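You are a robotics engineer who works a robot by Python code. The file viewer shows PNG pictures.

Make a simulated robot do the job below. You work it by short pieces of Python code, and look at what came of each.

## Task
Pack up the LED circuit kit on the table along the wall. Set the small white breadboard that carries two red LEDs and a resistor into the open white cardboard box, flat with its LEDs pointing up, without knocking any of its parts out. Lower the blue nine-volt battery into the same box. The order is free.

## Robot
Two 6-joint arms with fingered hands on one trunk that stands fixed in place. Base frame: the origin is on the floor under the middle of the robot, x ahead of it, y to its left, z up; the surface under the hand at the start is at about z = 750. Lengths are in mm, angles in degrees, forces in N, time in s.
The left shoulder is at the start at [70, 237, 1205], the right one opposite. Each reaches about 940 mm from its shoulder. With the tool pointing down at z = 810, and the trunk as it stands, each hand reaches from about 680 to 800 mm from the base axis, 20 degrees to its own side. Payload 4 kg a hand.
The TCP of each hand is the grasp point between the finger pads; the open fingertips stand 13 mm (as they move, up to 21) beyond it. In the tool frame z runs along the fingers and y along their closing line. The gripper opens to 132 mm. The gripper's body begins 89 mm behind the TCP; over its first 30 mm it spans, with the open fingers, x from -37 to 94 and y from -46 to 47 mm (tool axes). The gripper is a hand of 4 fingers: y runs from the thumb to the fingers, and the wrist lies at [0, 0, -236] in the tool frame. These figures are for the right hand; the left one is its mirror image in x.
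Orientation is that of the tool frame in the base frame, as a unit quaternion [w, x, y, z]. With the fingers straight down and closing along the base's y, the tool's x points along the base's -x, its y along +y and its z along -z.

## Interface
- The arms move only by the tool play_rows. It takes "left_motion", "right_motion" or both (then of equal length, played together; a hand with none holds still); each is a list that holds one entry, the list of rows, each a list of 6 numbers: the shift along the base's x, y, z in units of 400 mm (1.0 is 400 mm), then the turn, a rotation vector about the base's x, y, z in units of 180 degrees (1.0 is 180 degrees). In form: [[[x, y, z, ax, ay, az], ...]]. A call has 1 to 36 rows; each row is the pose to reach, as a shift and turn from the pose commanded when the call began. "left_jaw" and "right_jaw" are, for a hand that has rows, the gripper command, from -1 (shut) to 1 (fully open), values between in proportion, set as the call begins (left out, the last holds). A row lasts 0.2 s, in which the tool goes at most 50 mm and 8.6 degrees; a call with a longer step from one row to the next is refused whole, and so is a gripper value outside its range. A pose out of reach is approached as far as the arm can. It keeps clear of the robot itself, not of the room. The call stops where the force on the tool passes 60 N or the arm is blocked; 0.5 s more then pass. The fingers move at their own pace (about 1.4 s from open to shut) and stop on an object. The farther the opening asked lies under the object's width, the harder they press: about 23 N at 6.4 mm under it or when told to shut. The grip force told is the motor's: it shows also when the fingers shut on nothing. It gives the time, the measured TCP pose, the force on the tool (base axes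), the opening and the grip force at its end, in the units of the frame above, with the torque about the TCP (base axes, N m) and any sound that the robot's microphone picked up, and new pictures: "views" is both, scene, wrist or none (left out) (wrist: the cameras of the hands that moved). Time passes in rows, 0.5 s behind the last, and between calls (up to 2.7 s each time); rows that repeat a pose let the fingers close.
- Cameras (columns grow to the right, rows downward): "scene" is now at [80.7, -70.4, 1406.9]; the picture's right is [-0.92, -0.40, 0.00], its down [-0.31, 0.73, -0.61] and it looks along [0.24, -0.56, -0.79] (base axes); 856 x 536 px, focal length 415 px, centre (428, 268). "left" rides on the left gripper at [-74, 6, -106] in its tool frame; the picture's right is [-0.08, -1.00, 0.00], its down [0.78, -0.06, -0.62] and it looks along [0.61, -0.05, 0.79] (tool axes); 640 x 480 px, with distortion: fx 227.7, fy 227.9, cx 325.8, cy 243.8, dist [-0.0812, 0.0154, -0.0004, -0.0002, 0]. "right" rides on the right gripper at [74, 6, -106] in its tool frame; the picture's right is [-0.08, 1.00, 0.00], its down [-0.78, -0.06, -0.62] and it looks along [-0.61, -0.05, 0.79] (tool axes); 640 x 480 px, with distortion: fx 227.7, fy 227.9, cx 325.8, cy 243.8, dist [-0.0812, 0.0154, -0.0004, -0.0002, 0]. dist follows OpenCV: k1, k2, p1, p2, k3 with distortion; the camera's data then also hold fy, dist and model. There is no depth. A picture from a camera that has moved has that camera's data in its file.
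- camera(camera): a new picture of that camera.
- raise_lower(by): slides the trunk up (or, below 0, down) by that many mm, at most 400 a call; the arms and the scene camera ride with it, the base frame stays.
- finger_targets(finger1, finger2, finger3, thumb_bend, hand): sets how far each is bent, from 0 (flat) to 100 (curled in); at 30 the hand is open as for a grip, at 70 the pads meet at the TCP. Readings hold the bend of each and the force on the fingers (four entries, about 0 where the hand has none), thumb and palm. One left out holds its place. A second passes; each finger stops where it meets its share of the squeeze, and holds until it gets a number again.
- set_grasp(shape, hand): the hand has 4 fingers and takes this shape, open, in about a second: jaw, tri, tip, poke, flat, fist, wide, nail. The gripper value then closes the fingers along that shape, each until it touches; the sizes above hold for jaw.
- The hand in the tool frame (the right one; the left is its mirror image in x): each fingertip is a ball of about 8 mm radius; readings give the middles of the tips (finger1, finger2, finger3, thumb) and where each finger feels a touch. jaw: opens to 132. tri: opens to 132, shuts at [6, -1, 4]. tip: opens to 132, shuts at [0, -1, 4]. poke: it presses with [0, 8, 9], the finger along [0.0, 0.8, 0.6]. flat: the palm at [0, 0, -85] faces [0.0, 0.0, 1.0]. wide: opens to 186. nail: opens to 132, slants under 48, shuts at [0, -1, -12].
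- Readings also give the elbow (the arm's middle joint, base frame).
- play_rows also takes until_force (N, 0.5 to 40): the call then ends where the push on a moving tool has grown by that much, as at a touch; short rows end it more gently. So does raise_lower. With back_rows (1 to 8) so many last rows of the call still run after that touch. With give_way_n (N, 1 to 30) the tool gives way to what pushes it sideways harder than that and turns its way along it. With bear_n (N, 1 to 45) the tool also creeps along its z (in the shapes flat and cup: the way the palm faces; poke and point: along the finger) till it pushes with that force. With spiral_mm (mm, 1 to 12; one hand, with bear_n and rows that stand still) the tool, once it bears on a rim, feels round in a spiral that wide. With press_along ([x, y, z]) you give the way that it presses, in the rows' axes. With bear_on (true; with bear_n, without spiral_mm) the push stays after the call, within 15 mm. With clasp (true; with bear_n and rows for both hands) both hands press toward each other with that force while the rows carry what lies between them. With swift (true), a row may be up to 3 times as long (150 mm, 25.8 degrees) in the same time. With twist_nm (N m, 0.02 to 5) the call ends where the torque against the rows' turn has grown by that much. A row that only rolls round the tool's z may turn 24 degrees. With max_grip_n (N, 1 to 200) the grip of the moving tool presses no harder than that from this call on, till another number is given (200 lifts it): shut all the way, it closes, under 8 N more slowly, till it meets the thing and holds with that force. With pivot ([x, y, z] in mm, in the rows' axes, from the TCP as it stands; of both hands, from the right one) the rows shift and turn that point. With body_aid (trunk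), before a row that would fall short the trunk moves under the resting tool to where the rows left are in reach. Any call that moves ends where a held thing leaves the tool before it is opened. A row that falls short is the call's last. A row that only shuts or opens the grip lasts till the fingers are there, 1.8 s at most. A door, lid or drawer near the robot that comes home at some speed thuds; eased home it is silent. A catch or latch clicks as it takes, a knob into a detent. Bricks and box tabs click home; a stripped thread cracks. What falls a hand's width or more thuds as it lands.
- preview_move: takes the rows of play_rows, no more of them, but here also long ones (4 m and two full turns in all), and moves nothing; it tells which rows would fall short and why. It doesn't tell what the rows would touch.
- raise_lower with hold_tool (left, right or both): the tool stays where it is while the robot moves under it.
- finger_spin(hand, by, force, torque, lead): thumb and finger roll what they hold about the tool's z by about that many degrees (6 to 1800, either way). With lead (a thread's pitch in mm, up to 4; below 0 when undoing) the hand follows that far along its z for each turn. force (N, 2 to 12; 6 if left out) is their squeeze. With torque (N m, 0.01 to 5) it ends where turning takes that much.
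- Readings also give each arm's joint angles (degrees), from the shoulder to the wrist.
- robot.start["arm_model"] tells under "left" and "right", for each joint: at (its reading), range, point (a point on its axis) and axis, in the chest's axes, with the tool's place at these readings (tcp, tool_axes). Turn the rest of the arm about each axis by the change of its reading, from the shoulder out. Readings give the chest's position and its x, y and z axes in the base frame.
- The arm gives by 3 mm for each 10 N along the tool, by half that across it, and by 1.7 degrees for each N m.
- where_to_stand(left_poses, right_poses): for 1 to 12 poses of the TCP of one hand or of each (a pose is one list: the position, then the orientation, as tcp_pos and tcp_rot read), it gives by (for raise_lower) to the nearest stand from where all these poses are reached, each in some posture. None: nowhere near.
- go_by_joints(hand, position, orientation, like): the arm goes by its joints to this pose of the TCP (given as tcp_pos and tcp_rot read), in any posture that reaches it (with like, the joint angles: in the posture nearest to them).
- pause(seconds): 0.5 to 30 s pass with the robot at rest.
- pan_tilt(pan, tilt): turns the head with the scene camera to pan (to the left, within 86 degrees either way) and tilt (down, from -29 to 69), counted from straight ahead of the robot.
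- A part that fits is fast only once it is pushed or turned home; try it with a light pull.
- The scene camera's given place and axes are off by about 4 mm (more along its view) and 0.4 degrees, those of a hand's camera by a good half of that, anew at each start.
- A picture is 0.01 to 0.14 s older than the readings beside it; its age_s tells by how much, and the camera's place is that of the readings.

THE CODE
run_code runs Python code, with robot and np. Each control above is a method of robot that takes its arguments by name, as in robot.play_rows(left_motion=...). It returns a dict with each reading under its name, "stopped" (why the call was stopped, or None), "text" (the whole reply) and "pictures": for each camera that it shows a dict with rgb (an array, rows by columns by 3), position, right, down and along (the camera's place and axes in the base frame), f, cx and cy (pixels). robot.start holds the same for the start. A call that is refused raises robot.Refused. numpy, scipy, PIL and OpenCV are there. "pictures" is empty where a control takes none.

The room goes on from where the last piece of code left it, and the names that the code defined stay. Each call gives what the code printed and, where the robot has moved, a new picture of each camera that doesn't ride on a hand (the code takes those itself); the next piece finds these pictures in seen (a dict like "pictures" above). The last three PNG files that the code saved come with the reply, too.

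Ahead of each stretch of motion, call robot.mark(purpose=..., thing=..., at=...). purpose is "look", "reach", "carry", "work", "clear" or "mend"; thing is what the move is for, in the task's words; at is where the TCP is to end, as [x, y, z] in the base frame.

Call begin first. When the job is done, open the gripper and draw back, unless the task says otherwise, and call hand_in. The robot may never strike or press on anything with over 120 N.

Request:
begin()

```text
The code runs in /workdir/runs/start0.
clock: 0.0
left_tcp_pos: [698.2, 236.2, 821.7]
left_tcp_rot: [0.0, 0.0, 1.0, 0.0]
left_contact_force: [0.2, 0.1, -0.8]
left_ft_torque: [0.01, 0.0, -0.03]
left_finger_gap: 131.5
left_finger_force: 0.0
left_shape: jaw
left_bend: [30.0, 30.0, 30.0, 30.0]
left_finger forces: [0.0, 0.0, 0.0, 0.1, 0.0, 0.0]
left_fingertips: [[-23.5, 73.8, 5.0], [-0.1, 74.5, 4.7], [23.1, 74.2, 5.4], [-0.2, -76.3, 4.4]]
left_joint angles: [49.2, 0.0, 0.0, 56.9, 0.0, -106.0, 90.0]
left_elbow: [361.7, 238.5, 996.1]
right_tcp_pos: [389.8, -433.3, 1076.2]
right_tcp_rot: [0.0, 0.0, 1.0, 0.0]
right_contact_force: [-1.0, -0.2, -0.5]
right_ft_torque: [-0.02, 0.0, 0.01]
right_finger_gap: 132.0
right_finger_force: 0.1
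right_shape: jaw
right_bend: [30.0, 30.0, 30.0, 30.0]
right_finger forces: [0.0, 0.0, 0.0, 0.0, 0.0, 0.1]
right_fingertips: [[23.0, 74.2, 5.3], [0.5, 73.5, 5.0], [-22.5, 73.5, 4.6], [-0.9, -75.3, 3.6]]
right_joint angles: [13.5, 98.6, 0.0, 123.1, -75.5, 96.6, 122.9]
right_elbow: [88.3, -589.8, 1263.8]
trunk travel left (down, up): [-688.0, 252.0]
chest position: [0.7, -0.7, 1204.5]
chest axes: [[1.0, 0.0, -0.0003], [0.0, 1.0, 0.0001], [0.0003, -0.0001, 1.0]]
head pan, tilt: [-66.7, 52.2]
at 0 s; pictures: scene
```

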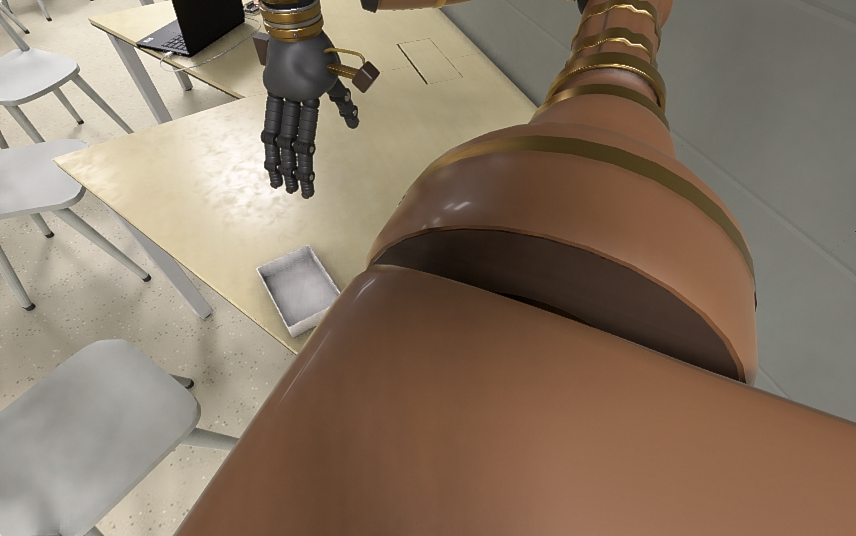

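```python
from PIL import Image
import json
print(robot.start.keys())
for k,v in robot.start.items():
    if k not in('pictures','text'): print(k, v)
def save(p,name,scale=1):
    im=Image.fromarray(p['rgb'])
    if scale!=1: im=im.resize((int(im.width*scale),int(im.height*scale)),Image.LANCZOS)
    im.save(name)
r=robot.camera(camera='right'); print(r.keys()); pr=r['pictures']['right']; save(pr,'r0.png',2)
print({k:v for k,v in pr.items() if k!='rgb'})
l=robot.camera(camera='left'); pl=l['pictures']['left']; save(pl,'l0.png',1.5)
s=robot.start['pictures']['scene']; save(s,'s0.png',2)
print({k:v for k,v in s.items() if k!='rgb'})
```

```text
dict_keys(['stopped', 'text', 'clock', 'left_tcp_pos', 'left_tcp_rot', 'left_contact_force', 'left_ft_torque', 'left_finger_gap', 'left_finger_force', 'left_shape', 'left_bend', 'left_finger forces', 'left_fingertips', 'left_joint angles', 'left_elbow', 'right_tcp_pos', 'right_tcp_rot', 'right_contact_force', 'right_ft_torque', 'right_finger_gap', 'right_finger_force', 'right_shape', 'right_bend', 'right_finger forces', 'right_fingertips', 'right_joint angles', 'right_elbow', 'trunk travel left (down, up)', 'chest position', 'chest axes', 'head pan, tilt', 'pictures', 'arm_model'])
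stopped None
clock 0.0
left_tcp_pos [698.2, 236.2, 821.7]
left_tcp_rot [0.0, 0.0, 1.0, 0.0]
left_contact_force [0.2, 0.1, -0.8]
left_ft_torque [0.01, 0.0, -0.03]
left_finger_gap 131.5
left_finger_force 0.0
left_shape jaw
left_bend [30.0, 30.0, 30.0, 30.0]
left_finger forces [0.0, 0.0, 0.0, 0.1, 0.0, 0.0]
left_fingertips [[-23.5, 73.8, 5.0], [-0.1, 74.5, 4.7], [23.1, 74.2, 5.4], [-0.2, -76.3, 4.4]]
left_joint angles [49.2, 0.0, 0.0, 56.9, 0.0, -106.0, 90.0]
left_elbow [361.7, 238.5, 996.1]
right_tcp_pos [389.8, -433.3, 1076.2]
right_tcp_rot [0.0, 0.0, 1.0, 0.0]
right_contact_force [-1.0, -0.2, -0.5]
right_ft_torque [-0.02, 0.0, 0.01]
right_finger_gap 132.0
right_finger_force 0.1
right_shape jaw
right_bend [30.0, 30.0, 30.0, 30.0]
right_finger forces [0.0, 0.0, 0.0, 0.0, 0.0, 0.1]
right_fingertips [[23.0, 74.2, 5.3], [0.5, 73.5, 5.0], [-22.5, 73.5, 4.6], [-0.9, -75.3, 3.6]]
right_joint angles [13.5, 98.6, 0.0, 123.1, -75.5, 96.6, 122.9]
right_elbow [88.3, -589.8, 1263.8]
trunk travel left (down, up) [-688.0, 252.0]
chest position [0.7, -0.7, 1204.5]
chest axes [[1.0, 0.0, -0.0003], [0.0, 1.0, 0.0001], [0.0003, -0.0001, 1.0]]
head pan, tilt [-66.7, 52.2]
arm_model {'left': {'at': [49.18, 0.0, 0.0, 56.86, -0.01, -106.04, 89.99], 'range': [[-66.0, 170.0], [-23.0, 147.0], [0.0, 0.0], [2.0, 144.0], [-164.0, 164.0], [-115.0, 115.0], [-172.0, 172.0]], 'point': [[69.6, 163.8, 0.3], [69.6, 236.8, 0.3], [151.0, 236.8, -70.0], [361.3, 236.8, -210.3], [475.0, 236.8, -210.1], [698.3, 236.8, -145.8], [698.3, 236.8, -200.8]], 'axis': [[0.0, -1.0, 0.0001], [0.6535, 0.0, 0.7569], [0.0, 0.0, 0.0], [0.0, -1.0, 0.0001], [-0.961, 0.0, -0.2766], [0.0, -1.0, -0.0001], [-0.0003, -0.0001, 1.0]], 'slides': [False, False, False, False, False, False, False], 'tcp': [698.3, 236.8, -382.2], 'tool_axes':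 [[-1.0, 0.0001, -0.0003], [0.0001, 1.0, 0.0001], [0.0003, 0.0001, -1.0]]}, 'right': {'at': [13.47, 98.63, 0.0, 123.08, -75.46, 96.61, 122.94], 'range': [[-66.0, 170.0], [-23.0, 147.0], [0.0, 0.0], [2.0, 144.0], [-164.0, 164.0], [-115.0, 115.0], [-172.0, 172.0]], 'point': [[69.6, -163.7, 0.3], [69.6, -236.6, 0.3], [65.9, -342.9, 16.0], [87.5, -591.0, 59.9], [194.3, -557.9, 80.4], [388.0, -432.6, 107.3], [388.1, -432.6, 52.3]], 'axis': [[0.0, -1.0, 0.0001], [-0.9724, 0.0, -0.2333], [0.0, 0.0, 0.0], [-0.2306, 0.1501, 0.9614], [0.8339, 0.5396, 0.1158], [-0.5432, 0.8396, -0.0003], [0.0007, 0.0001, -1.0]], 'slides': [False, False, False, False, False, False, False], 'tcp': [388.2, -432.5, -129.1], 'tool_axes': [[-1.0, 0.0006, -0.0007], [0.0006, 1.0, 0.0001], [0.0007, 0.0001, -1.0]]}}
dict_keys(['stopped', 'text', 'taken', 'pictures'])
{'position': array([ 315.5, -426.7, 1180.5]), 'right': array([ 7.79e-02,  9.97e-01, -4.00e-04]), 'down': array([ 0.785 , -0.0611,  0.6165]), 'along': array([ 0.6147, -0.0483, -0.7874]), 'f': 227.7, 'cx': 325.8, 'cy': 243.8, 'fy': 227.9, 'dist': array([-0.0812,  0.0154, -0.0004, -0.0002,  0.    ]), 'model': 'radial', 'age_s': 0.049}
{'position': array([  80.7,  -70.4, 1406.9]), 'right': array([-9.187e-01, -3.950e-01,  3.000e-04]), 'down': array([-0.3124,  0.7262, -0.6124]), 'along': array([ 0.2417, -0.5627, -0.7905]), 'f': 414.7, 'cx': 428.0, 'cy': 268.0, 'age_s': 0.026}
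at 0 s; pictures: r0.png, l0.png, s0.png
```

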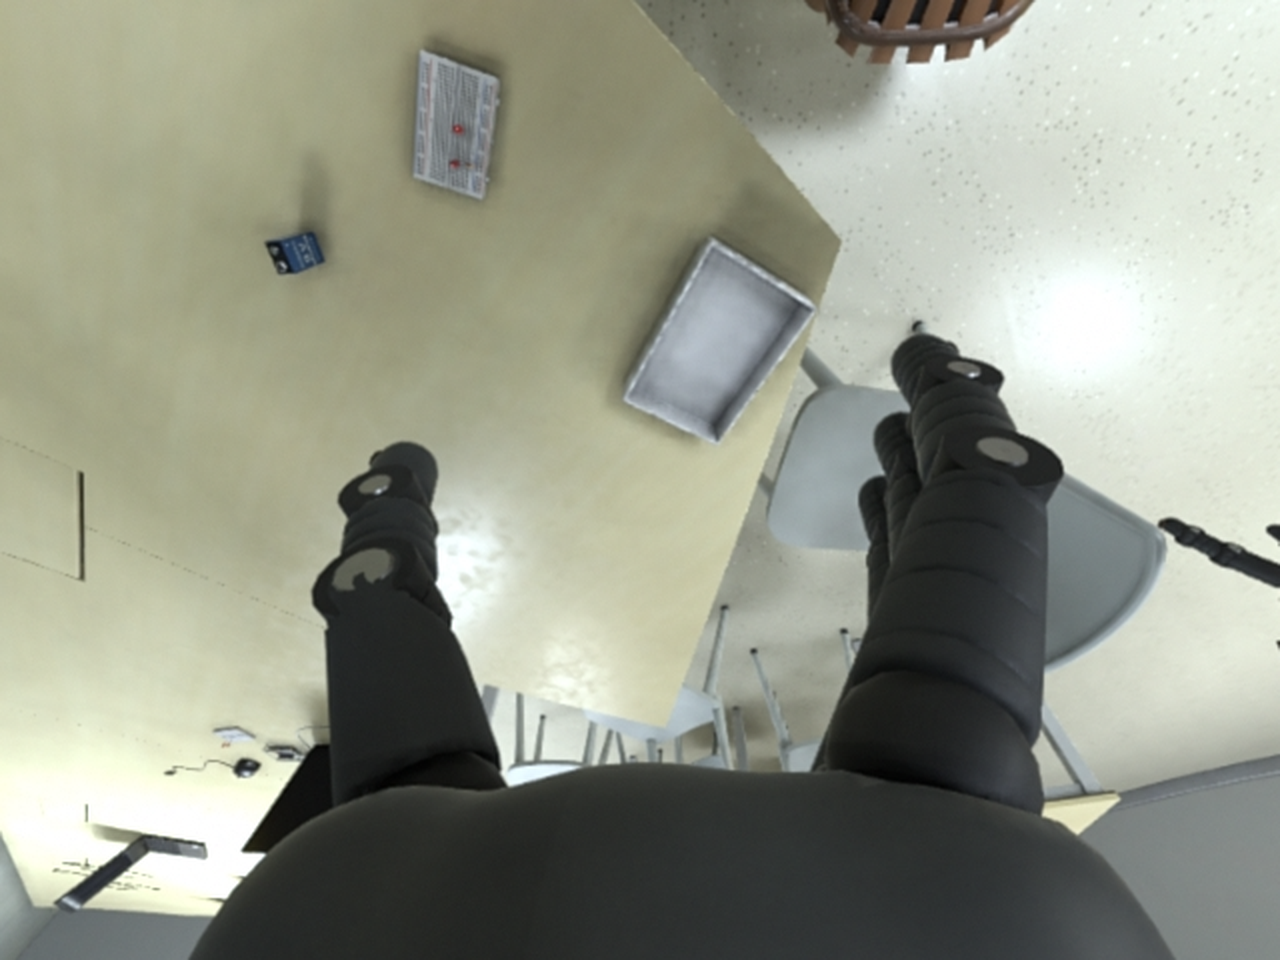

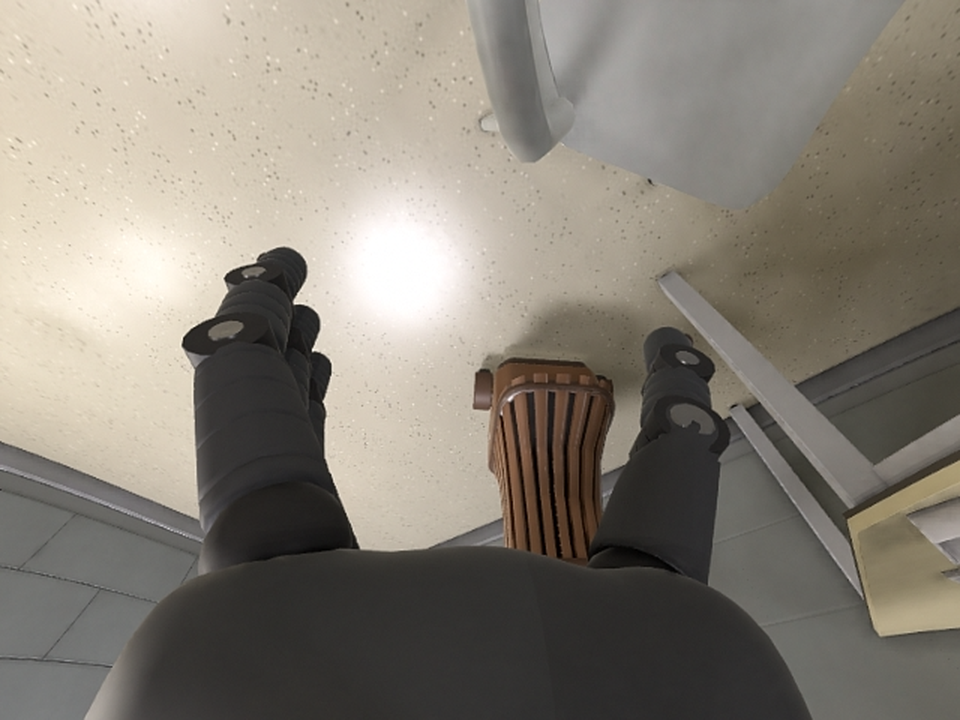

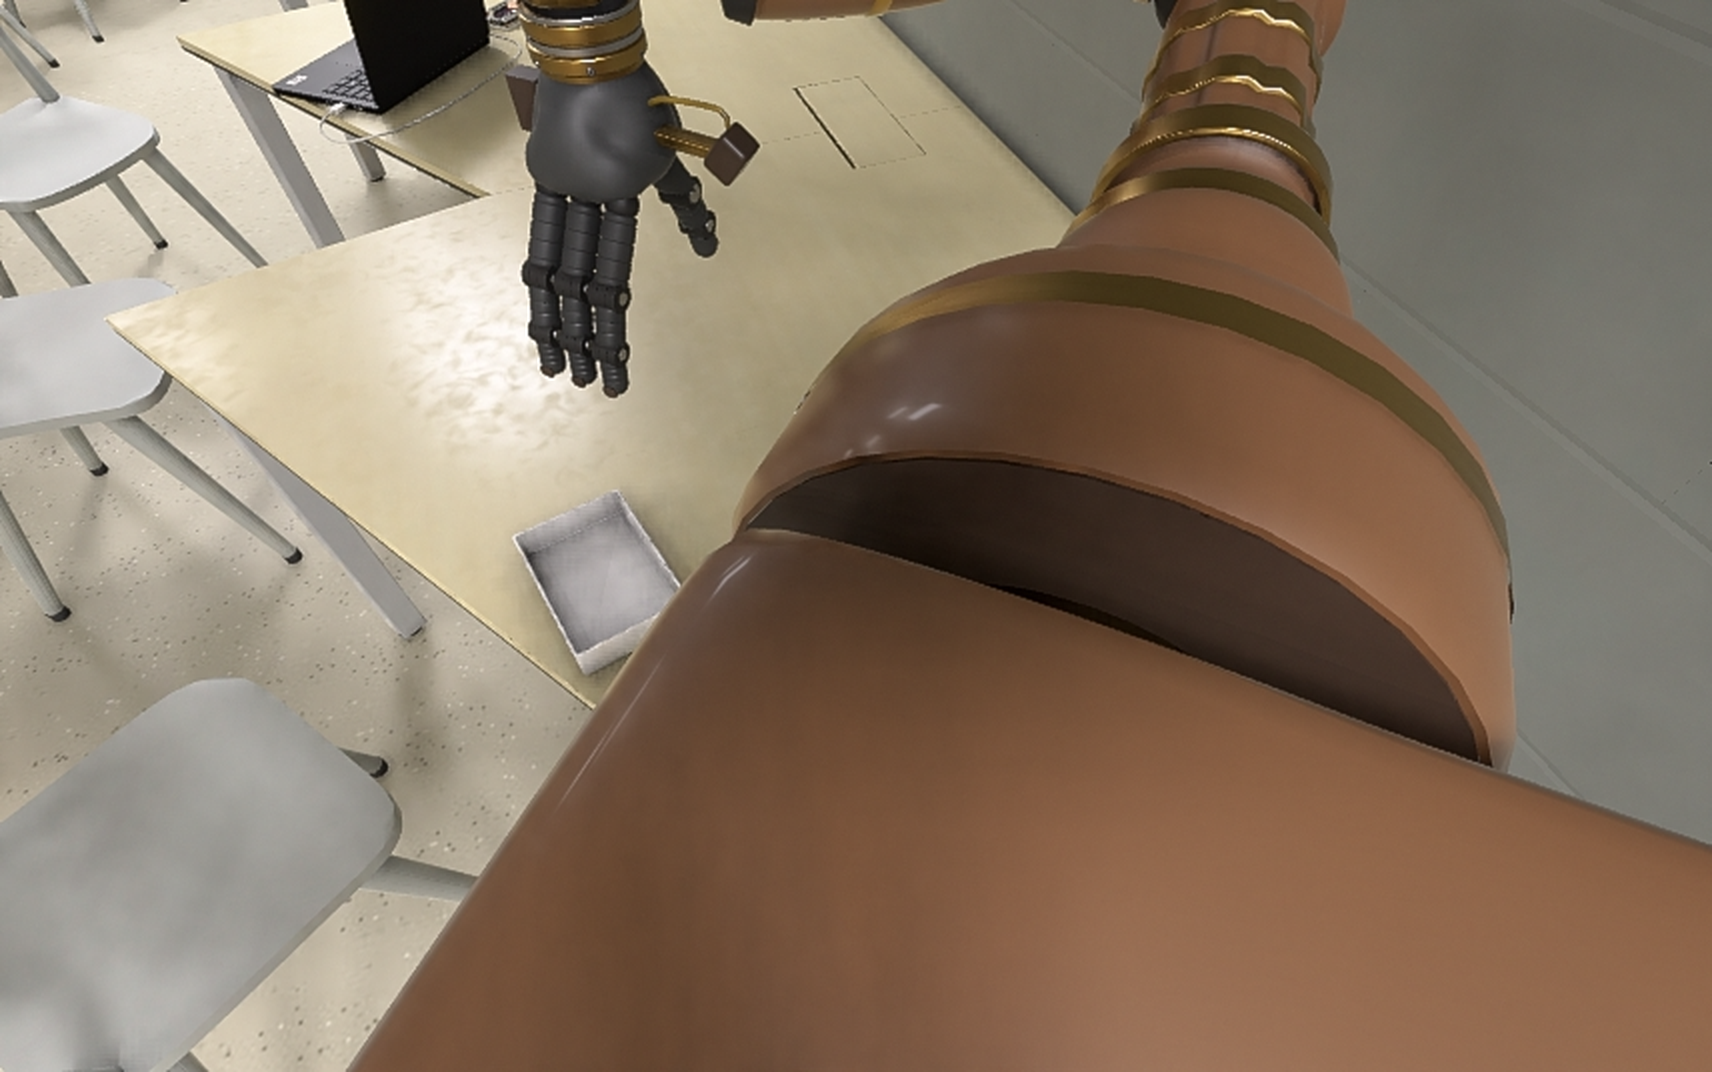

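```python
import cv2
from scipy.spatial.transform import Rotation as Rot
def ray(p,u,v):
    if 'dist' in p and p['dist'] is not None:
        K=np.array([[p['f'],0,p['cx']],[0,p.get('fy',p['f']),p['cy']],[0,0,1]])
        x,y=cv2.undistortPointsIter(np.array([[[u,v]]],float),K,np.array(p['dist'],float),None,None,(3,100,1e-9))[0,0]
    else:
        x=(u-p['cx'])/p['f']; y=(v-p['cy'])/p['f']
    d=np.array(p['along'])+x*np.array(p['right'])+y*np.array(p['down'])
    return np.array(p['position'],float), d/np.linalg.norm(d)
def onz(p,u,v,z):
    o,d=ray(p,u,v); return o+d*(z-o[2])/d[2]
def proj(p,P):
    P=np.atleast_2d(np.array(P,float))-p['position']
    x=P@p['right'];y=P@p['down'];z=P@p['along']
    x=x/z;y=y/z
    if 'dist' in p and p['dist'] is not None:
        k1,k2,p1,p2,k3=p['dist']; r2=x*x+y*y; c=1+k1*r2+k2*r2*r2+k3*r2**3
        x,y=x*c+2*p1*x*y+p2*(r2+2*x*x), y*c+p1*(r2+2*y*y)+2*p2*x*y
    return np.stack([p['f']*x+p['cx'],p.get('fy',p['f'])*y+p['cy']],1)
def tri(obs):
    A=np.zeros((3,3));b=np.zeros(3);R=[]
    for p,u,v in obs:
        o,d=ray(p,u,v);M=np.eye(3)-np.outer(d,d);A+=M;b+=M@o;R.append((o,M))
    X=np.linalg.solve(A,b)
    return X,[round(float(np.linalg.norm(M@(X-o))),1) for o,M in R]
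from PIL import ImageDraw
def crop(p,box,name,s=8,pts=None,step=10,lines=None):
    x0,y0,x1,y1=box
    im=Image.fromarray(p['rgb']).crop(box).resize(((x1-x0)*s,(y1-y0)*s),Image.BICUBIC)
    d=ImageDraw.Draw(im)
    for x in range((x0//step+1)*step,x1,step):
        X=(x-x0+.5)*s; d.line([(X,0),(X,8)],fill=(255,255,0)); d.text((X+2,8),str(x),fill=(255,255,0))
    for y in range((y0//step+1)*step,y1,step):
        Y=(y-y0+.5)*s; d.line([(0,Y),(8,Y)],fill=(255,255,0)); d.text((10,Y-4),str(y),fill=(255,255,0))
    if pts is not None:
        for u,v in pts:
            X=(u-x0+.5)*s;Y=(v-y0+.5)*s; d.ellipse([X-3,Y-3,X+3,Y+3],outline=(0,255,0))
    if lines is not None:
        for L in lines:
            d.line([((u-x0+.5)*s,(v-y0+.5)*s) for u,v in L],fill=(0,255,0))
    im.save(name)
np.set_printoptions(precision=1,suppress=True)
s0=s; pr0=pr
crop(pr,(120,10,270,150),'a.png',8)
crop(pr,(300,105,430,230),'b.png',8)
crop(s0,(245,235,355,360),'c.png',8)
```

```text
at 0 s; pictures: a.png, b.png, c.png
```

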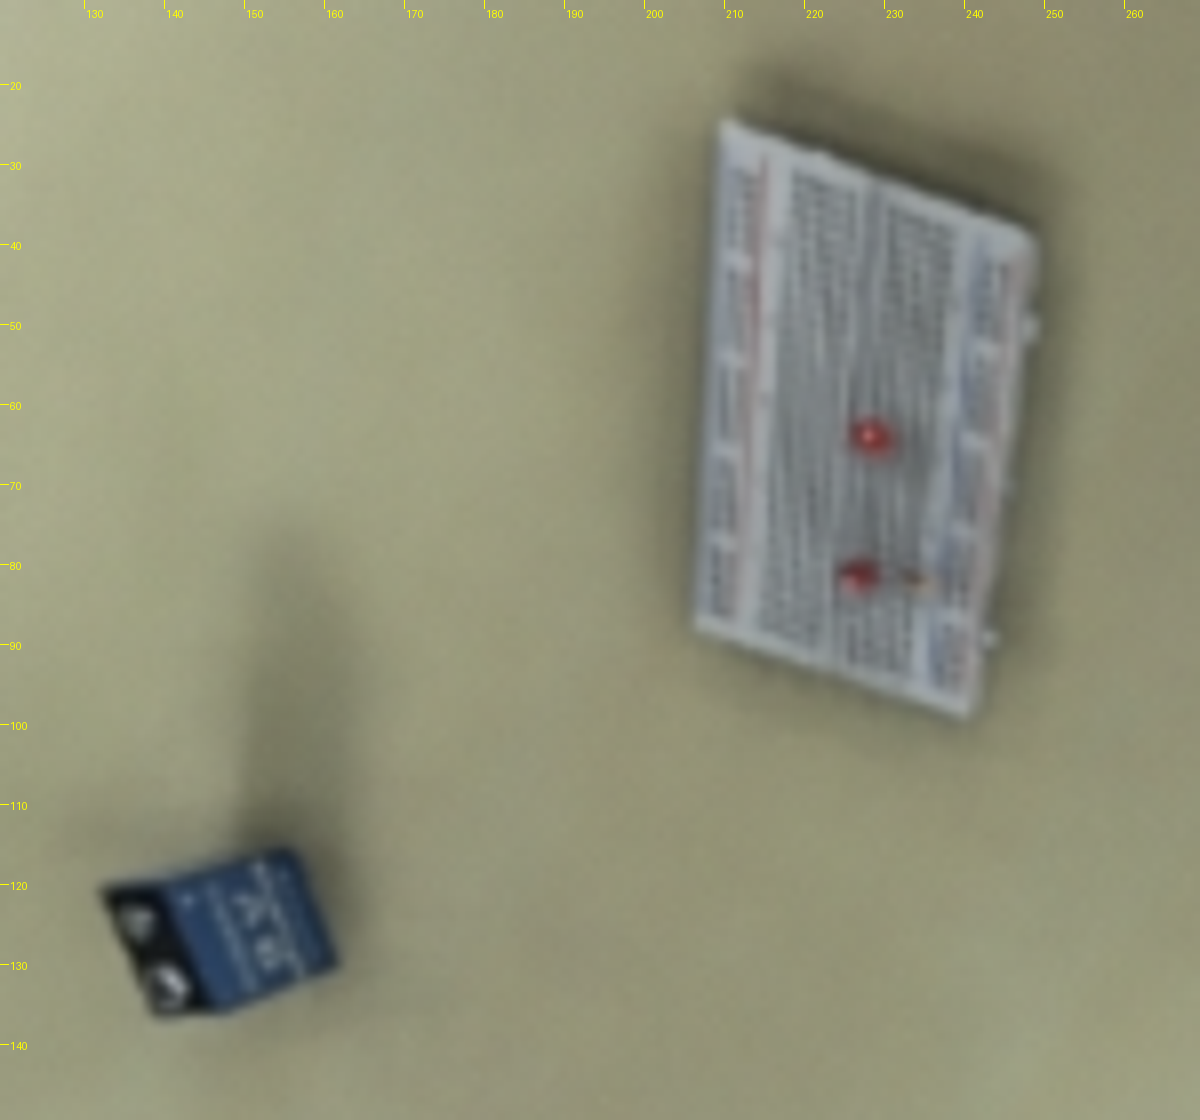

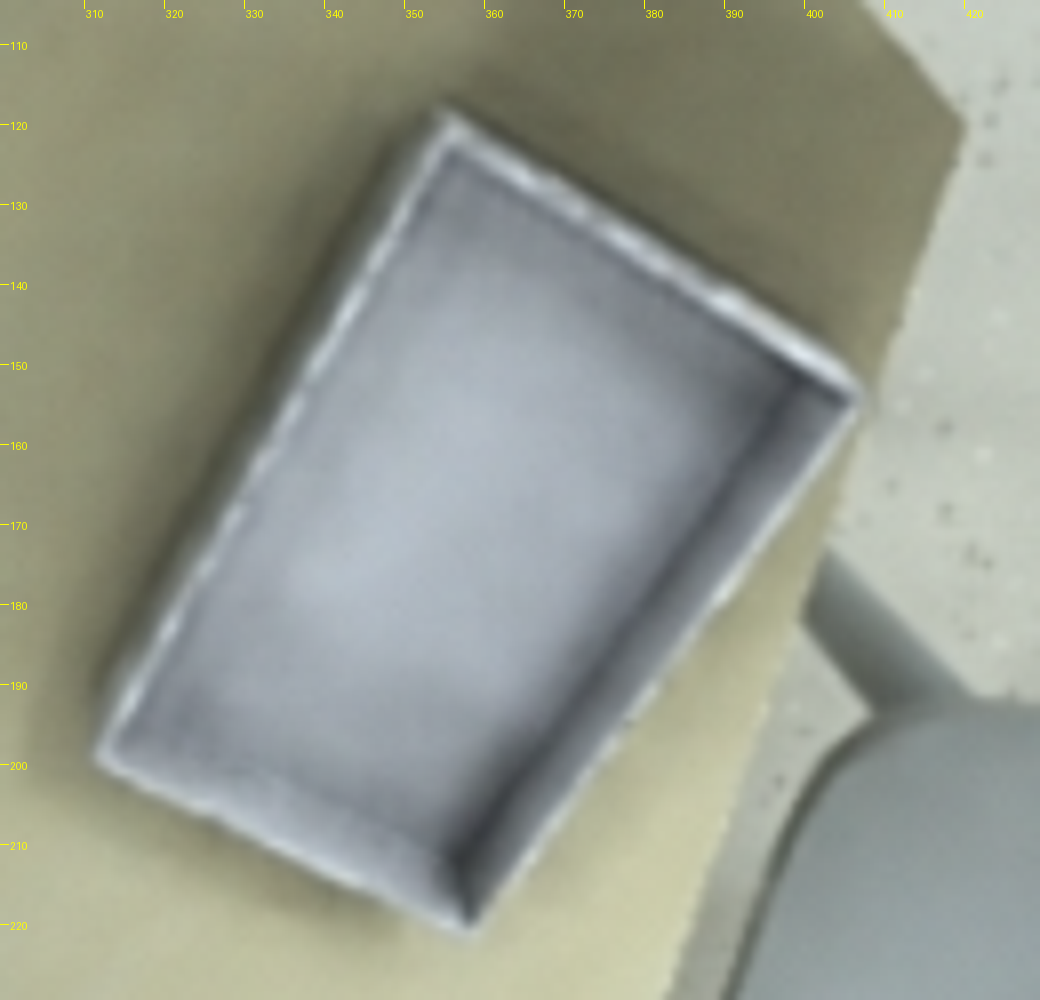

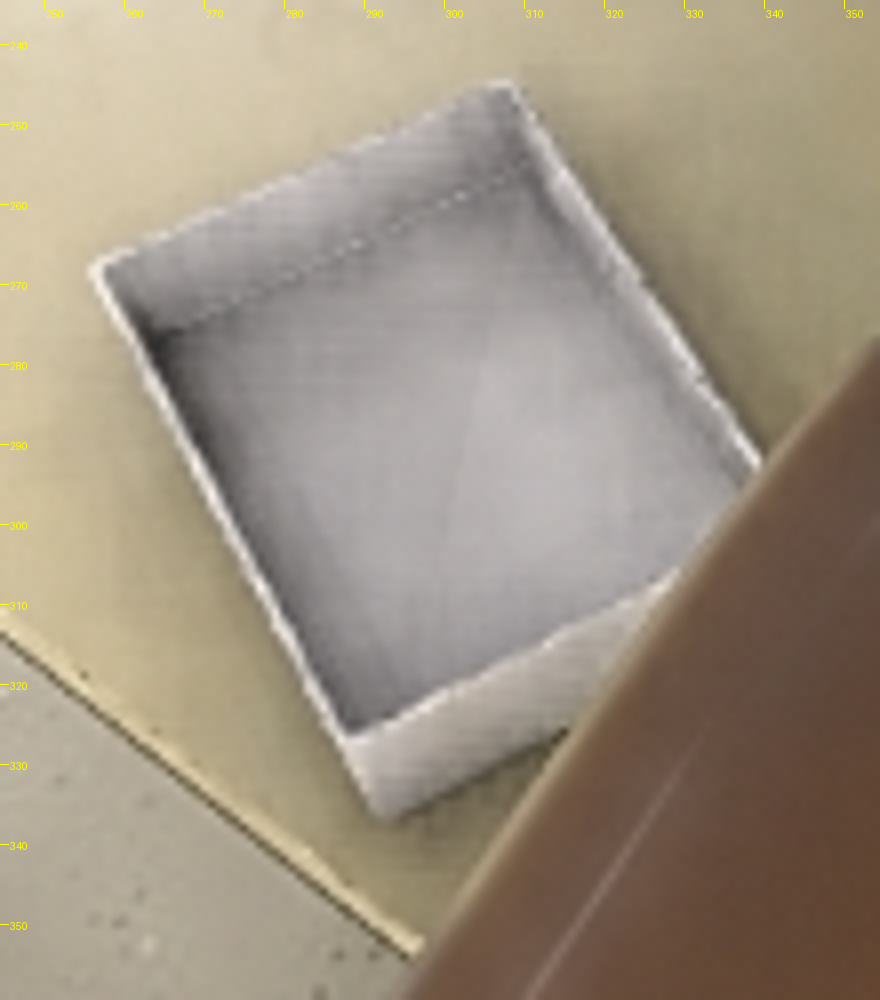

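```python
B=tri([(pr0,406.5,154),(s0,288,327)]);C=tri([(pr0,358,221),(s0,256,268)]);D=tri([(pr0,311.5,199),(s0,308,244.8)])
print(B,C,D)
print('table corner',tri([(pr0,333.5,362),(s0,53.5,160)]))
zr=np.mean([B[0][2],C[0][2],D[0][2]])
box=[onz(pr0,*q,zr) for q in [(355.3,118.5),(406.5,154),(358,221),(311.5,199)]]
print(np.array(box)); print([np.linalg.norm(box[i]-box[(i+1)%4]) for i in range(4)])
for z in (740,745,750): print(z,onz(s0,292.5,337.3,z))
for z in (750,758.5,765):
    bb=[onz(pr0,*q,z) for q in [(209.7,24),(248.7,38.5),(241,99.3),(206,88)]]
    print(np.array(bb)); print([np.linalg.norm(bb[i]-bb[(i+1)%4]) for i in range(4)])
print('batt base',onz(pr0,156,115.5,750),onz(pr0,162,130,750))
for z in(795,798): print('batt top',[onz(pr0,*q,z) for q in [(131.5,120.3),(139.5,119.5),(147,136),(139,136.7)]])
print('table corner near',onz(pr0,420,120,750), onz(pr0,318,0,750),onz(pr0,333.5,362,750))
```

```text
(array([ 438.1, -299.5,  789.7]), [0.6, 0.6]) (array([ 566.3, -381.3,  790.8]), [0.2, 0.2]) (array([ 510.3, -469.5,  789.5]), [0.9, 0.9])
table corner (array([1242.8, -468.5,  769. ]), [1.4, 1.4])
[[ 378.3 -385.9  790. ]
 [ 438.6 -299.4  790. ]
 [ 567.  -381.1  790. ]
 [ 511.  -469.3  790. ]]
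[np.float64(105.47343036390743), np.float64(152.20452430407371), np.float64(104.46648830934424), np.float64(156.73025041893345)]
740 [ 446.4 -303.6  740. ]
745 [ 443.7 -301.9  745. ]
750 [ 440.9 -300.1  750. ]
[[ 239.4 -588.1  750. ]
 [ 261.9 -536.1  750. ]
 [ 339.  -569.1  750. ]
 [ 316.5 -622.   750. ]]
[np.float64(56.72153933858929), np.float64(83.83437031092339), np.float64(57.5179371137172), np.float64(84.2473493495217)]
[[ 240.9 -584.9  758.5]
 [ 263.  -533.9  758.5]
 [ 338.5 -566.3  758.5]
 [ 316.5 -618.2  758.5]]
[np.float64(55.6016018603593), np.float64(82.17910399816417), np.float64(56.382275173028205), np.float64(82.58392897908973)]
[[ 242.1 -582.5  765. ]
 [ 263.8 -532.2  765. ]
 [ 338.2 -564.1  765. ]
 [ 316.5 -615.2  765. ]]
[np.float64(54.74517908288927), np.float64(80.91331211193659), np.float64(55.513827806619034), np.float64(81.3119016369948)]
batt base [ 345.4 -726.5  750. ] [ 369.4 -727.1  750. ]
batt top [array([ 343.7, -739.5,  795. ]), array([ 344.3, -725.4,  795. ]), array([ 369.4, -726.1,  795. ]), array([ 368.7, -740.6,  795. ])]
batt top [array([ 343.5, -737.1,  798. ]), array([ 344.1, -723.1,  798. ]), array([ 369. , -723.7,  798. ]), array([ 368.3, -738.2,  798. ])]
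table corner near [ 393.5 -269.5  750. ] [ 229.3 -430.7  750. ] [1282.3 -469.9  750. ]
at 0 s; pictures: none, as the robot has not moved
```

```python
print('wall edge',onz(s0,441,7,750),onz(s0,538,108,750))
# own FK / IK
AM=robot.start['arm_model']['right']
def fk(q,chest=np.array([0.7,-0.7,1204.5])):
    R=np.eye(3);t=np.zeros(3);pts=[]
    for i in range(7):
        ax=np.array(AM['axis'][i]);p=np.array(AM['point'][i])
        pts.append(R@p+t+chest)
        if np.linalg.norm(ax)<.5: continue
        Ri=Rot.from_rotvec(ax/np.linalg.norm(ax)*np.radians(q[i]-AM['at'][i])).as_matrix()
        t=R@(p-Ri@p)+t; R=R@Ri
    return R@np.array(AM['tcp'])+t+chest, R@np.array(AM['tool_axes']).T, np.array(pts)
from scipy.optimize import least_squares
def ik(P,Rm,q0,chest=np.array([0.7,-0.7,1204.5])):
    idx=[0,1,3,4,5,6]
    def f(x):
        q=np.zeros(7);q[idx]=x;p,R,_=fk(q,chest)
        return np.r_[p-P,300*Rot.from_matrix(R@Rm.T).as_rotvec()]
    r=least_squares(f,np.array(q0)[idx]); q=np.zeros(7);q[idx]=r.x
    return q,np.linalg.norm(r.fun),fk(q,chest)[2]
R0=np.diag([-1.,1,-1])
def Rdown(yaw): return Rot.from_euler('z',yaw,degrees=True).as_matrix()@R0
def quat(Rm):
    x,y,z,w=Rot.from_matrix(Rm).as_quat(); return [float(w),float(x),float(y),float(z)]
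def Rq(q): return Rot.from_quat([q[1],q[2],q[3],q[0]]).as_matrix()
q0=robot.start['right_joint angles']
for nm,P,yaw in [('board hi',(290,-576,860),-23.5),('board',(290,-576,771),-23.5),('box hi',(461,-376,860),57.7),('box',(461,-376,773),57.7),('box b',(461,-376,773),-32.3),('box c',(461,-376,773),-122.3),('batt',(357,-734,790),0),('batt90',(357,-734,790),90),('batt box',(515,-410,790),-32.3)]:
    q,e,pts=ik(np.array(P,float),Rdown(yaw),q0); print(nm,q,round(e,1),'elbow',pts[3])
    print('   ',robot.where_to_stand(right_poses=[list(map(float,P))+quat(Rdown(yaw))])['text'])
```

```text
wall edge [  744.8 -1744.2   750. ] [  221.2 -1193.8   750. ]
board hi [-22.9  90.    0.  100.7 -93.3  79.5 124.7] 102.9 elbow [  99.1 -595.8 1192.6]
    by: 200.0
board [-38.7  90.    0.   99.7 -96.8  58.9 125.4] 66.1 elbow [  94.7 -595.8 1185.2]
    by: 200.0
box hi [-44.8 145.    0.  115.1 -60.8  27.8  63.7] 0.0 elbow [ 299.2 -442.9 1391.3]
    by: 0.0
box [-60.  150.    0.  108.8 -62.4  16.4  67.2] 0.0 elbow [ 354.9 -416.3 1333. ]
    by: 0.0
box b [-60.  150.    0.  108.9 -62.5  16.4 157.3] 0.0 elbow [ 354.8 -416.5 1333. ]
    by: 0.0
box c [-60.  150.    0.  108.9 -62.5  16.4 247.3] 0.0 elbow [ 354.8 -416.4 1333.1]
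    by: 0.0
batt [-31.7  90.    0.   70.9 -78.5  60.8  67.8] 5.6 elbow [  96.9 -595.8 1188.4]
    by: -400.0
batt90 [-31.7  90.    0.   70.9 -78.5  60.8 -22.2] 5.6 elbow [  96.9 -595.8 1188.4]
    by: -400.0
batt box [  16.8   30.     0.    97.4 -148.6  113.1  126.3] 0.0 elbow [ 190.1 -416.4  916.6]
    by: 0.0
at 0 s; pictures: scene
```

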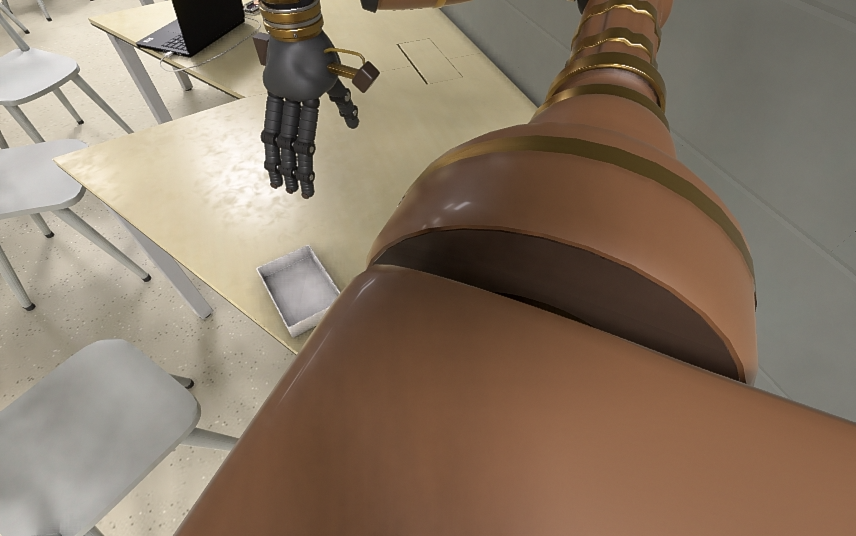

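```python
rng=np.array(AM['range'])
def sols(P,Rm,dz):
    ch=np.array([0.7,-0.7,1204.5+dz]);out=[]
    for s_ in ([0,110,0,80,-70,70,100],[-30,130,0,80,-70,30,60],[0,60,0,80,-120,80,100],[10,30,0,80,-150,100,100]):
        q,e,pts=ik(np.array(P,float),Rm,s_,ch)
        q=(q+180)%360-180
        if e<1 and not any(np.abs(q-o[0]).max()<2 for o in out): out.append((q,pts[3]))
    return out
for dz in (50,100,150,200,240):
    print('== dz',dz)
    for nm,P,yaw in [('board hi',(290,-576,850),-23.5),('board',(290,-576,771),-23.5),('box hi',(461,-376,850),57.7),('box',(461,-376,773),57.7),('batt hi',(357,-734,850),0),('batt',(357,-734,790),0)]:
        for q,el in sols(P,Rdown(yaw),dz):
            ok=np.all((q>=rng[:,0]-.01)&(q<=rng[:,1]+.01))
            print(nm,q,'OK' if ok else 'limit',el)
```

```text
== dz 50
box hi [-55.3 148.4   0.  111.2 -62.4  19.7  66.4] limit [ 338.8 -425.4 1403.1]
box hi [   8.6   31.6    0.   111.2 -144.6  116.3   44.5] limit [ 146.9 -425.3  957.7]
box [-68.7 153.2   0.  103.7 -60.   10.9  66.7] limit [ 379.9 -398.7 1341.9]
box [   4.4   26.8    0.   103.7 -152.1  106.6   38.7] OK [ 126.3 -398.7  938.1]
batt [ -14.4   73.2    0.    67.3 -100.    70.3   66.9] OK [  74.9 -580.4 1146.6]
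batt [-62.7 106.8   0.   67.3 -43.3  39.7  54.8] OK [ 176.8 -580.4 1274.5]
== dz 100
box hi [-64.  151.5   0.  106.6 -61.8  13.7  67.4] limit [ 367.2 -408.3 1414.7]
box hi [   5.6   28.5    0.   106.6 -149.6  110.1   40.7] OK [ 132.2 -408.2  994.3]
box [-77.3 156.3   0.   97.4 -50.1   6.6  59.1] limit [ 397.4 -381.2 1346.4]
box [ -77.3  156.3    0.    97.4  130.1   -6.6 -121.1] limit [ 397.4 -381.2 1346.4]
box [   3.1   23.7    0.    97.4 -156.    99.9   35.3] OK [ 119.5 -381.2  978.7]
batt hi [-16.9  75.8   0.   68.6 -96.9  69.1  67.7] OK [  74.7 -584.8 1211.6]
batt hi [-57.7 104.2   0.   68.6 -50.2  42.3  58.3] OK [ 161.4 -584.8 1325.3]
batt [  -5.4   63.2    0.    60.  -111.    72.2   62.1] OK [  86.3 -557.4 1141.2]
== dz 150
board [-82.4 116.8   0.   91.7 -75.4   7.1 125.9] limit [ 234.8 -557.2 1345.4]
board [ -33.1   63.2    0.    91.7 -117.8   57.7  115.3] OK [   8.2 -557.2 1202.1]
box hi [-72.7 154.7   0.  101.  -56.9   8.7  64.6] limit [ 388.9 -390.6 1421.4]
box hi [   3.7   25.3    0.   101.  -154.   103.6   37.1] OK [ 122.5 -390.6 1033.5]
box [-85.9 159.2   0.   89.9 -20.3   4.2  31.8] limit [ 406.7 -364.7 1347.9]
box [ -85.9  159.2    0.    89.9  159.8   -4.2 -148.3] limit [ 406.7 -364.8 1347.8]
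box [   2.9   20.8    0.    89.9 -159.2   92.8   32.3] OK [ 118.5 -364.7 1021.7]
batt hi [  -7.    65.     0.    61.7 -109.1   72.2   63.1] OK [  83.  -562.1 1200.5]
batt [   2.3   55.6    0.    50.  -119.1   70.7   55.8] OK [ 110.  -533.1 1153.8]
== dz 200
board hi [-70.1 106.1   0.   96.2 -91.3  19.1 132. ] limit [ 174.5 -581.7 1409.3]
board hi [ -40.8   73.9    0.    96.2 -111.    51.2  121.2] OK [  29.  -581.6 1308.9]
board [ -24.9   51.6    0.    82.8 -125.5   60.8  107.1] OK [   5.2 -518.2 1189.6]
board [ -97.3  128.4    0.    82.8 -114.7   -6.3  176.9] limit [ 287.1 -518.3 1345.5]
box hi [-81.3 157.7   0.   94.1 -39.7   5.2  49.8] limit [ 402.8 -373.5 1424.4]
box hi [ -81.3  157.7    0.    94.1  140.4   -5.2 -130.3] limit [ 402.8 -373.5 1424.4]
box hi [   2.9   22.3    0.    94.1 -157.5   96.7   33.9] OK [ 118.2 -373.4 1075.2]
box [ -94.5  161.7    0.    81.  -163.5   -5.   177.7] limit [ 407.2 -349.7 1347.1]
box [   3.8   18.3    0.    81.  -161.7   85.3   29.5] OK [ 124.  -349.6 1067.2]
batt hi [   0.7   57.     0.    52.3 -117.6   71.2   57.2] OK [ 104.2 -538.  1210.1]
batt [  12.4   49.     0.    34.5 -126.2   66.    47.1] OK [ 151.2 -508.  1182. ]
== dz 240
board hi [ -31.    60.2    0.    89.9 -119.8   59.   113.4] OK [   5.3 -548.2 1275.8]
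board hi [-86.1 119.8   0.   89.9 -58.5   4.  111.8] limit [ 250.4 -548.2 1426. ]
board [ -19.3   44.9    0.    74.5 -129.8   60.1  100.9] OK [  15.8 -490.2 1194.7]
board [-107.4  135.1    0.    74.5   76.1   12.5   -5.8] limit [ 303.4 -490.2 1339.2]
box hi [-88.1 159.9   0.   87.8  -9.1   4.1  21.3] limit [ 407.7 -360.6 1424.9]
box hi [ -88.1  159.9    0.    87.7  170.9   -4.1 -158.7] limit [ 407.7 -360.7 1424.8]
box hi [   3.    20.1    0.    87.8 -159.9   90.9   31.5] OK [ 119.2 -360.6 1110.3]
box [-101.6  163.6    0.    72.6 -152.3   -7.1  168.7] limit [ 400.8 -338.8 1345. ]
box [   5.4   16.4    0.    72.6 -163.3   78.7   27.4] OK [ 133.9 -338.6 1105.4]
batt hi [   7.7   51.6    0.    41.8 -123.4   68.3   51.1] OK [ 131.4 -518.1 1228.3]
at 0 s; pictures: none, as the robot has not moved
```

```python
ch=np.array([0.7,-0.7,1404.5])
qt,e,pts=ik(np.array([292,-572,855.]),Rdown(-23.5),[-40.8,73.9,0,96.2,-111,51.2,121.2],ch);print(qt,e)
for t in np.linspace(0,1,9):
    q=np.array(q0)*(1-t)+qt*t;p,R,pts=fk(q,ch);print(p,np.round(R[:,2],2).tolist(),pts[3])
for P,yaw in [((515,-410,790),-32.3),((515,-410,790),57.7),((515,-410,860),-32.3),((450,-369,771),57.7)]:
    print(P,yaw,[q for q,_ in sols(P,Rdown(yaw),200) if q[1]<90])
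robot.mark(purpose='reach',thing='breadboard',at=[292,-572,855])
r=robot.raise_lower(by=200);print(r['text'])
pr1=robot.camera(camera='right')['pictures']['right'];save(pr1,'r1.png',2)
```

```text
[ -41.8   75.5    0.    97.4 -110.5   50.5  122.8] 7.1650940687248e-10
[ 389.1 -433.1 1275.4] [0.0, 0.0, -1.0] [  88.2 -591.7 1464.2]
[ 412.1 -440.6 1229.5] [0.01, 0.05, -1.0] [  97.3 -594.  1443.9]
[ 427.3 -451.5 1179. ] [0.03, 0.08, -1.0] [ 101.7 -595.3 1422.4]
[ 433.2 -465.7 1124.7] [0.04, 0.1, -0.99] [ 101.3 -595.8 1400.6]
[ 428.6 -483.  1068.1] [0.04, 0.1, -0.99] [  96.2 -595.3 1379.4]
[ 412.5 -502.9 1010.7] [0.04, 0.09, -1.0] [  86.5 -593.9 1359.7]
[ 384.4 -524.8  954.6] [0.04, 0.07, -1.0] [  72.5 -591.6 1342.2]
[ 344.1 -548.1  902. ] [0.02, 0.04, -1.0] [  54.9 -588.5 1327.8]
[ 292. -572.  855.] [0.0, 0.0, -1.0] [  34.  -584.4 1317.1]
(515, -410, 790) -32.3 [array([  13.7,   20. ,    0. ,   70.2, -160.5,   85.1,  115.6])]
(515, -410, 790) 57.7 [array([  13.7,   20. ,    0. ,   70.1, -160.5,   85.1,   25.6])]
(515, -410, 860) -32.3 [array([  12.7,   23.4,    0. ,   82.4, -157.1,   95.7,  119.3])]
(450, -369, 771) 57.7 [array([   1.8,   17.8,    0. ,   83.2, -162.1,   85.3,   30.2])]
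clock: 3.0
left_tcp_pos: [699.6, 236.2, 1021.5]
left_tcp_rot: [-0.001, 0.0, 1.0, 0.0]
left_contact_force: [0.8, -0.1, 0.1]
left_ft_torque: [-0.03, 0.03, 0.0]
left_finger_gap: 131.5
left_finger_force: 0.0
left_shape: jaw
left_bend: [30.0, 30.0, 30.0, 30.0]
left_finger forces: [0.0, 0.0, 0.0, 0.0, 0.1, 0.1]
left_fingertips: [[-23.5, 73.8, 5.0], [-0.1, 74.5, 4.7], [23.1, 74.2, 5.4], [-0.2, -76.3, 4.4]]
left_joint angles: [49.2, -0.1, 0.0, 56.9, 0.0, -106.1, 90.0]
left_elbow: [360.4, 237.1, 1194.5]
right_tcp_pos: [389.7, -432.0, 1273.2]
right_tcp_rot: [-0.001, 0.0, 1.0, 0.0]
right_contact_force: [-0.6, 0.6, 0.0]
right_ft_torque: [0.0, -0.01, -0.01]
right_finger_gap: 132.0
right_finger_force: 0.1
right_shape: jaw
right_bend: [30.0, 30.0, 30.0, 30.0]
right_finger forces: [0.1, 0.0, 0.1, 0.0, 0.0, 0.0]
right_fingertips: [[23.0, 74.2, 5.3], [0.5, 73.5, 5.0], [-22.5, 73.5, 4.6], [-0.9, -75.3, 3.6]]
right_joint angles: [13.1, 99.4, 0.0, 123.0, -75.0, 96.0, 122.8]
right_elbow: [87.6, -591.5, 1465.6]
trunk travel left (down, up): [-888.0, 52.0]
chest position: [2.1, 0.1, 1403.9]
chest axes: [[1.0, 0.0, -0.0005], [0.0, 1.0, 0.0001], [0.0005, -0.0001, 1.0]]
head pan, tilt: [-66.7, 52.2]
at 3 s; pictures: scene, r1.png
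```

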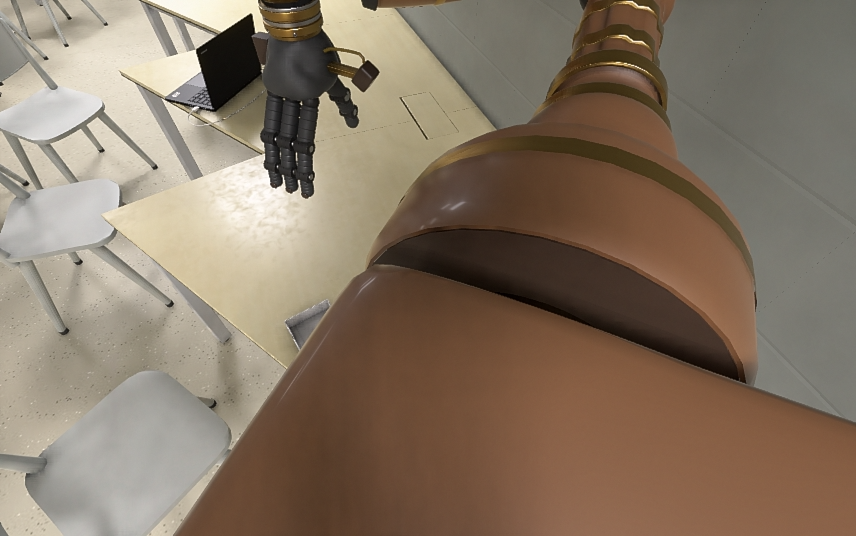

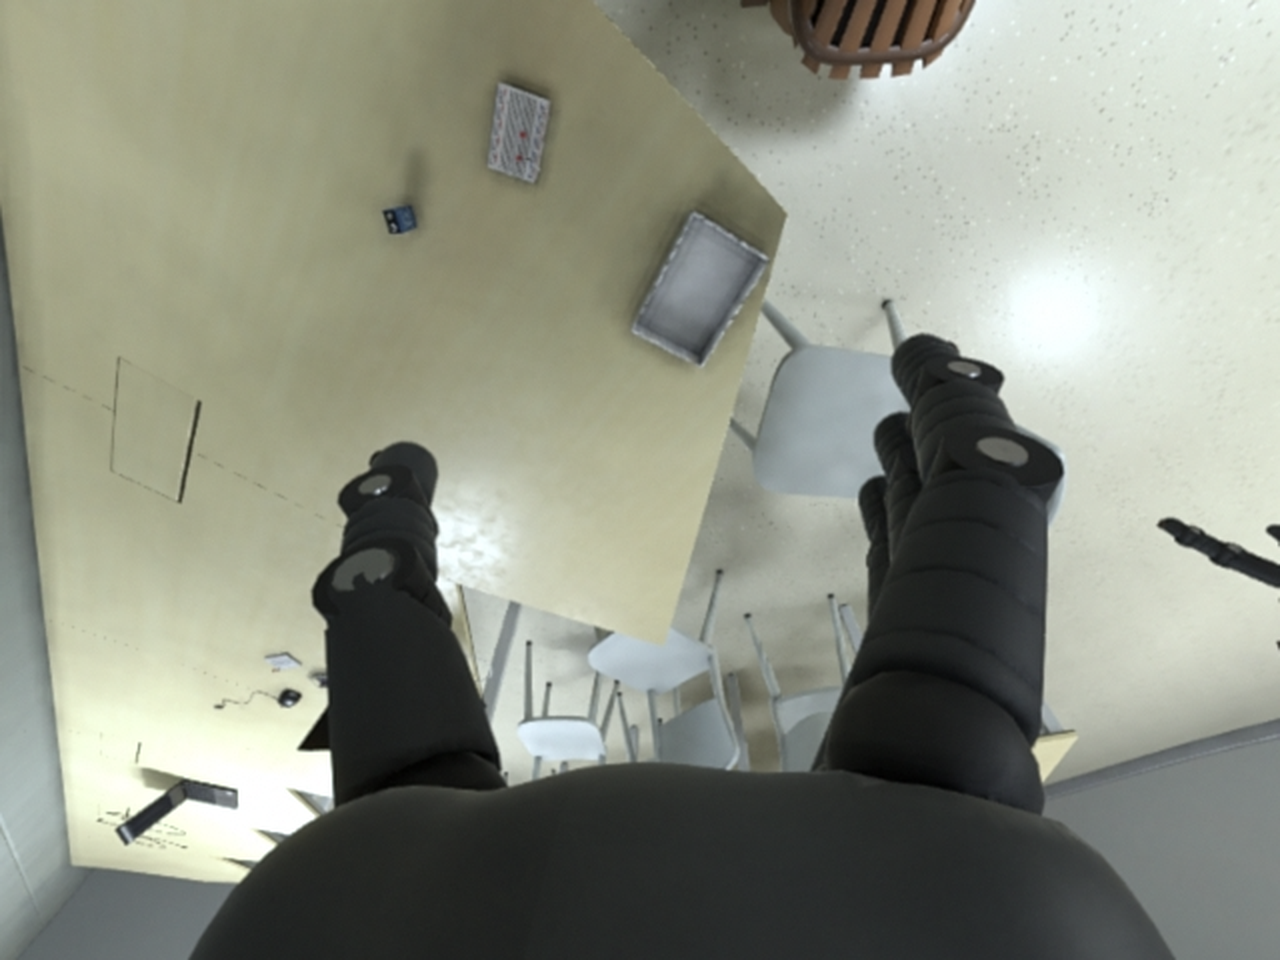

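```python
def show(r):
    for k in ('stopped','clock','right_tcp_pos','right_tcp_rot','right_contact_force','right_ft_torque','right_finger_gap','right_finger_force','right_shape','right_bend','right_finger forces','right_fingertips','right_joint angles','chest position'):
        print(k,r.get(k))
    for k in r:
        if k not in robot.start and k not in('taken',): print('  +',k,r[k])
robot.mark(purpose='reach',thing='breadboard',at=[291,-575,850])
r=robot.go_by_joints(hand='right',position=[291,-575,850],orientation=quat(Rdown(-23.5)),like=[-41,74.5,0,96.5,-111,51,122])
print(r['text'])
pr2=robot.camera(camera='right')['pictures']['right'];save(pr2,'r2.png',2)
```

```text
clock: 6.2
left_tcp_pos: [698.1, 236.9, 1022.8]
left_tcp_rot: [0.0, 0.0, 1.0, 0.0]
left_contact_force: [0.1, -0.4, 0.7]
left_ft_torque: [0.05, 0.01, 0.0]
left_finger_gap: 131.5
left_finger_force: 0.1
left_shape: jaw
left_bend: [30.0, 30.0, 30.0, 30.0]
left_finger forces: [0.0, 0.0, 0.0, 0.0, 0.1, 0.1]
left_fingertips: [[-23.5, 73.8, 5.0], [-0.1, 74.5, 4.7], [23.1, 74.2, 5.4], [-0.2, -76.3, 4.4]]
left_joint angles: [49.2, 0.0, 0.0, 56.7, 0.0, -105.9, 90.0]
left_elbow: [363.4, 236.9, 1193.7]
right_tcp_pos: [292.0, -574.6, 850.0]
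right_tcp_rot: [0.001, 0.201, 0.98, 0.001]
right_contact_force: [-0.1, -0.2, -0.5]
right_ft_torque: [-0.02, -0.02, -0.02]
right_finger_gap: 132.0
right_finger_force: 0.1
right_shape: jaw
right_bend: [30.0, 30.0, 30.0, 30.0]
right_finger forces: [0.0, 0.0, 0.1, 0.0, 0.0, 0.0]
right_fingertips: [[23.0, 74.2, 5.3], [0.5, 73.5, 5.0], [-22.5, 73.5, 4.6], [-0.9, -75.3, 3.6]]
right_joint angles: [-39.8, 72.9, 0.0, 95.8, -111.3, 52.0, 120.1]
right_elbow: [26.2, -580.9, 1304.3]
trunk travel left (down, up): [-888.0, 52.0]
chest position: [0.1, 0.8, 1406.9]
chest axes: [[1.0, 0.0001, -0.0004], [-0.0001, 1.0, 0.0001], [0.0004, -0.0001, 1.0]]
head pan, tilt: [-66.7, 52.2]
at 6 s; pictures: scene, r2.png
```

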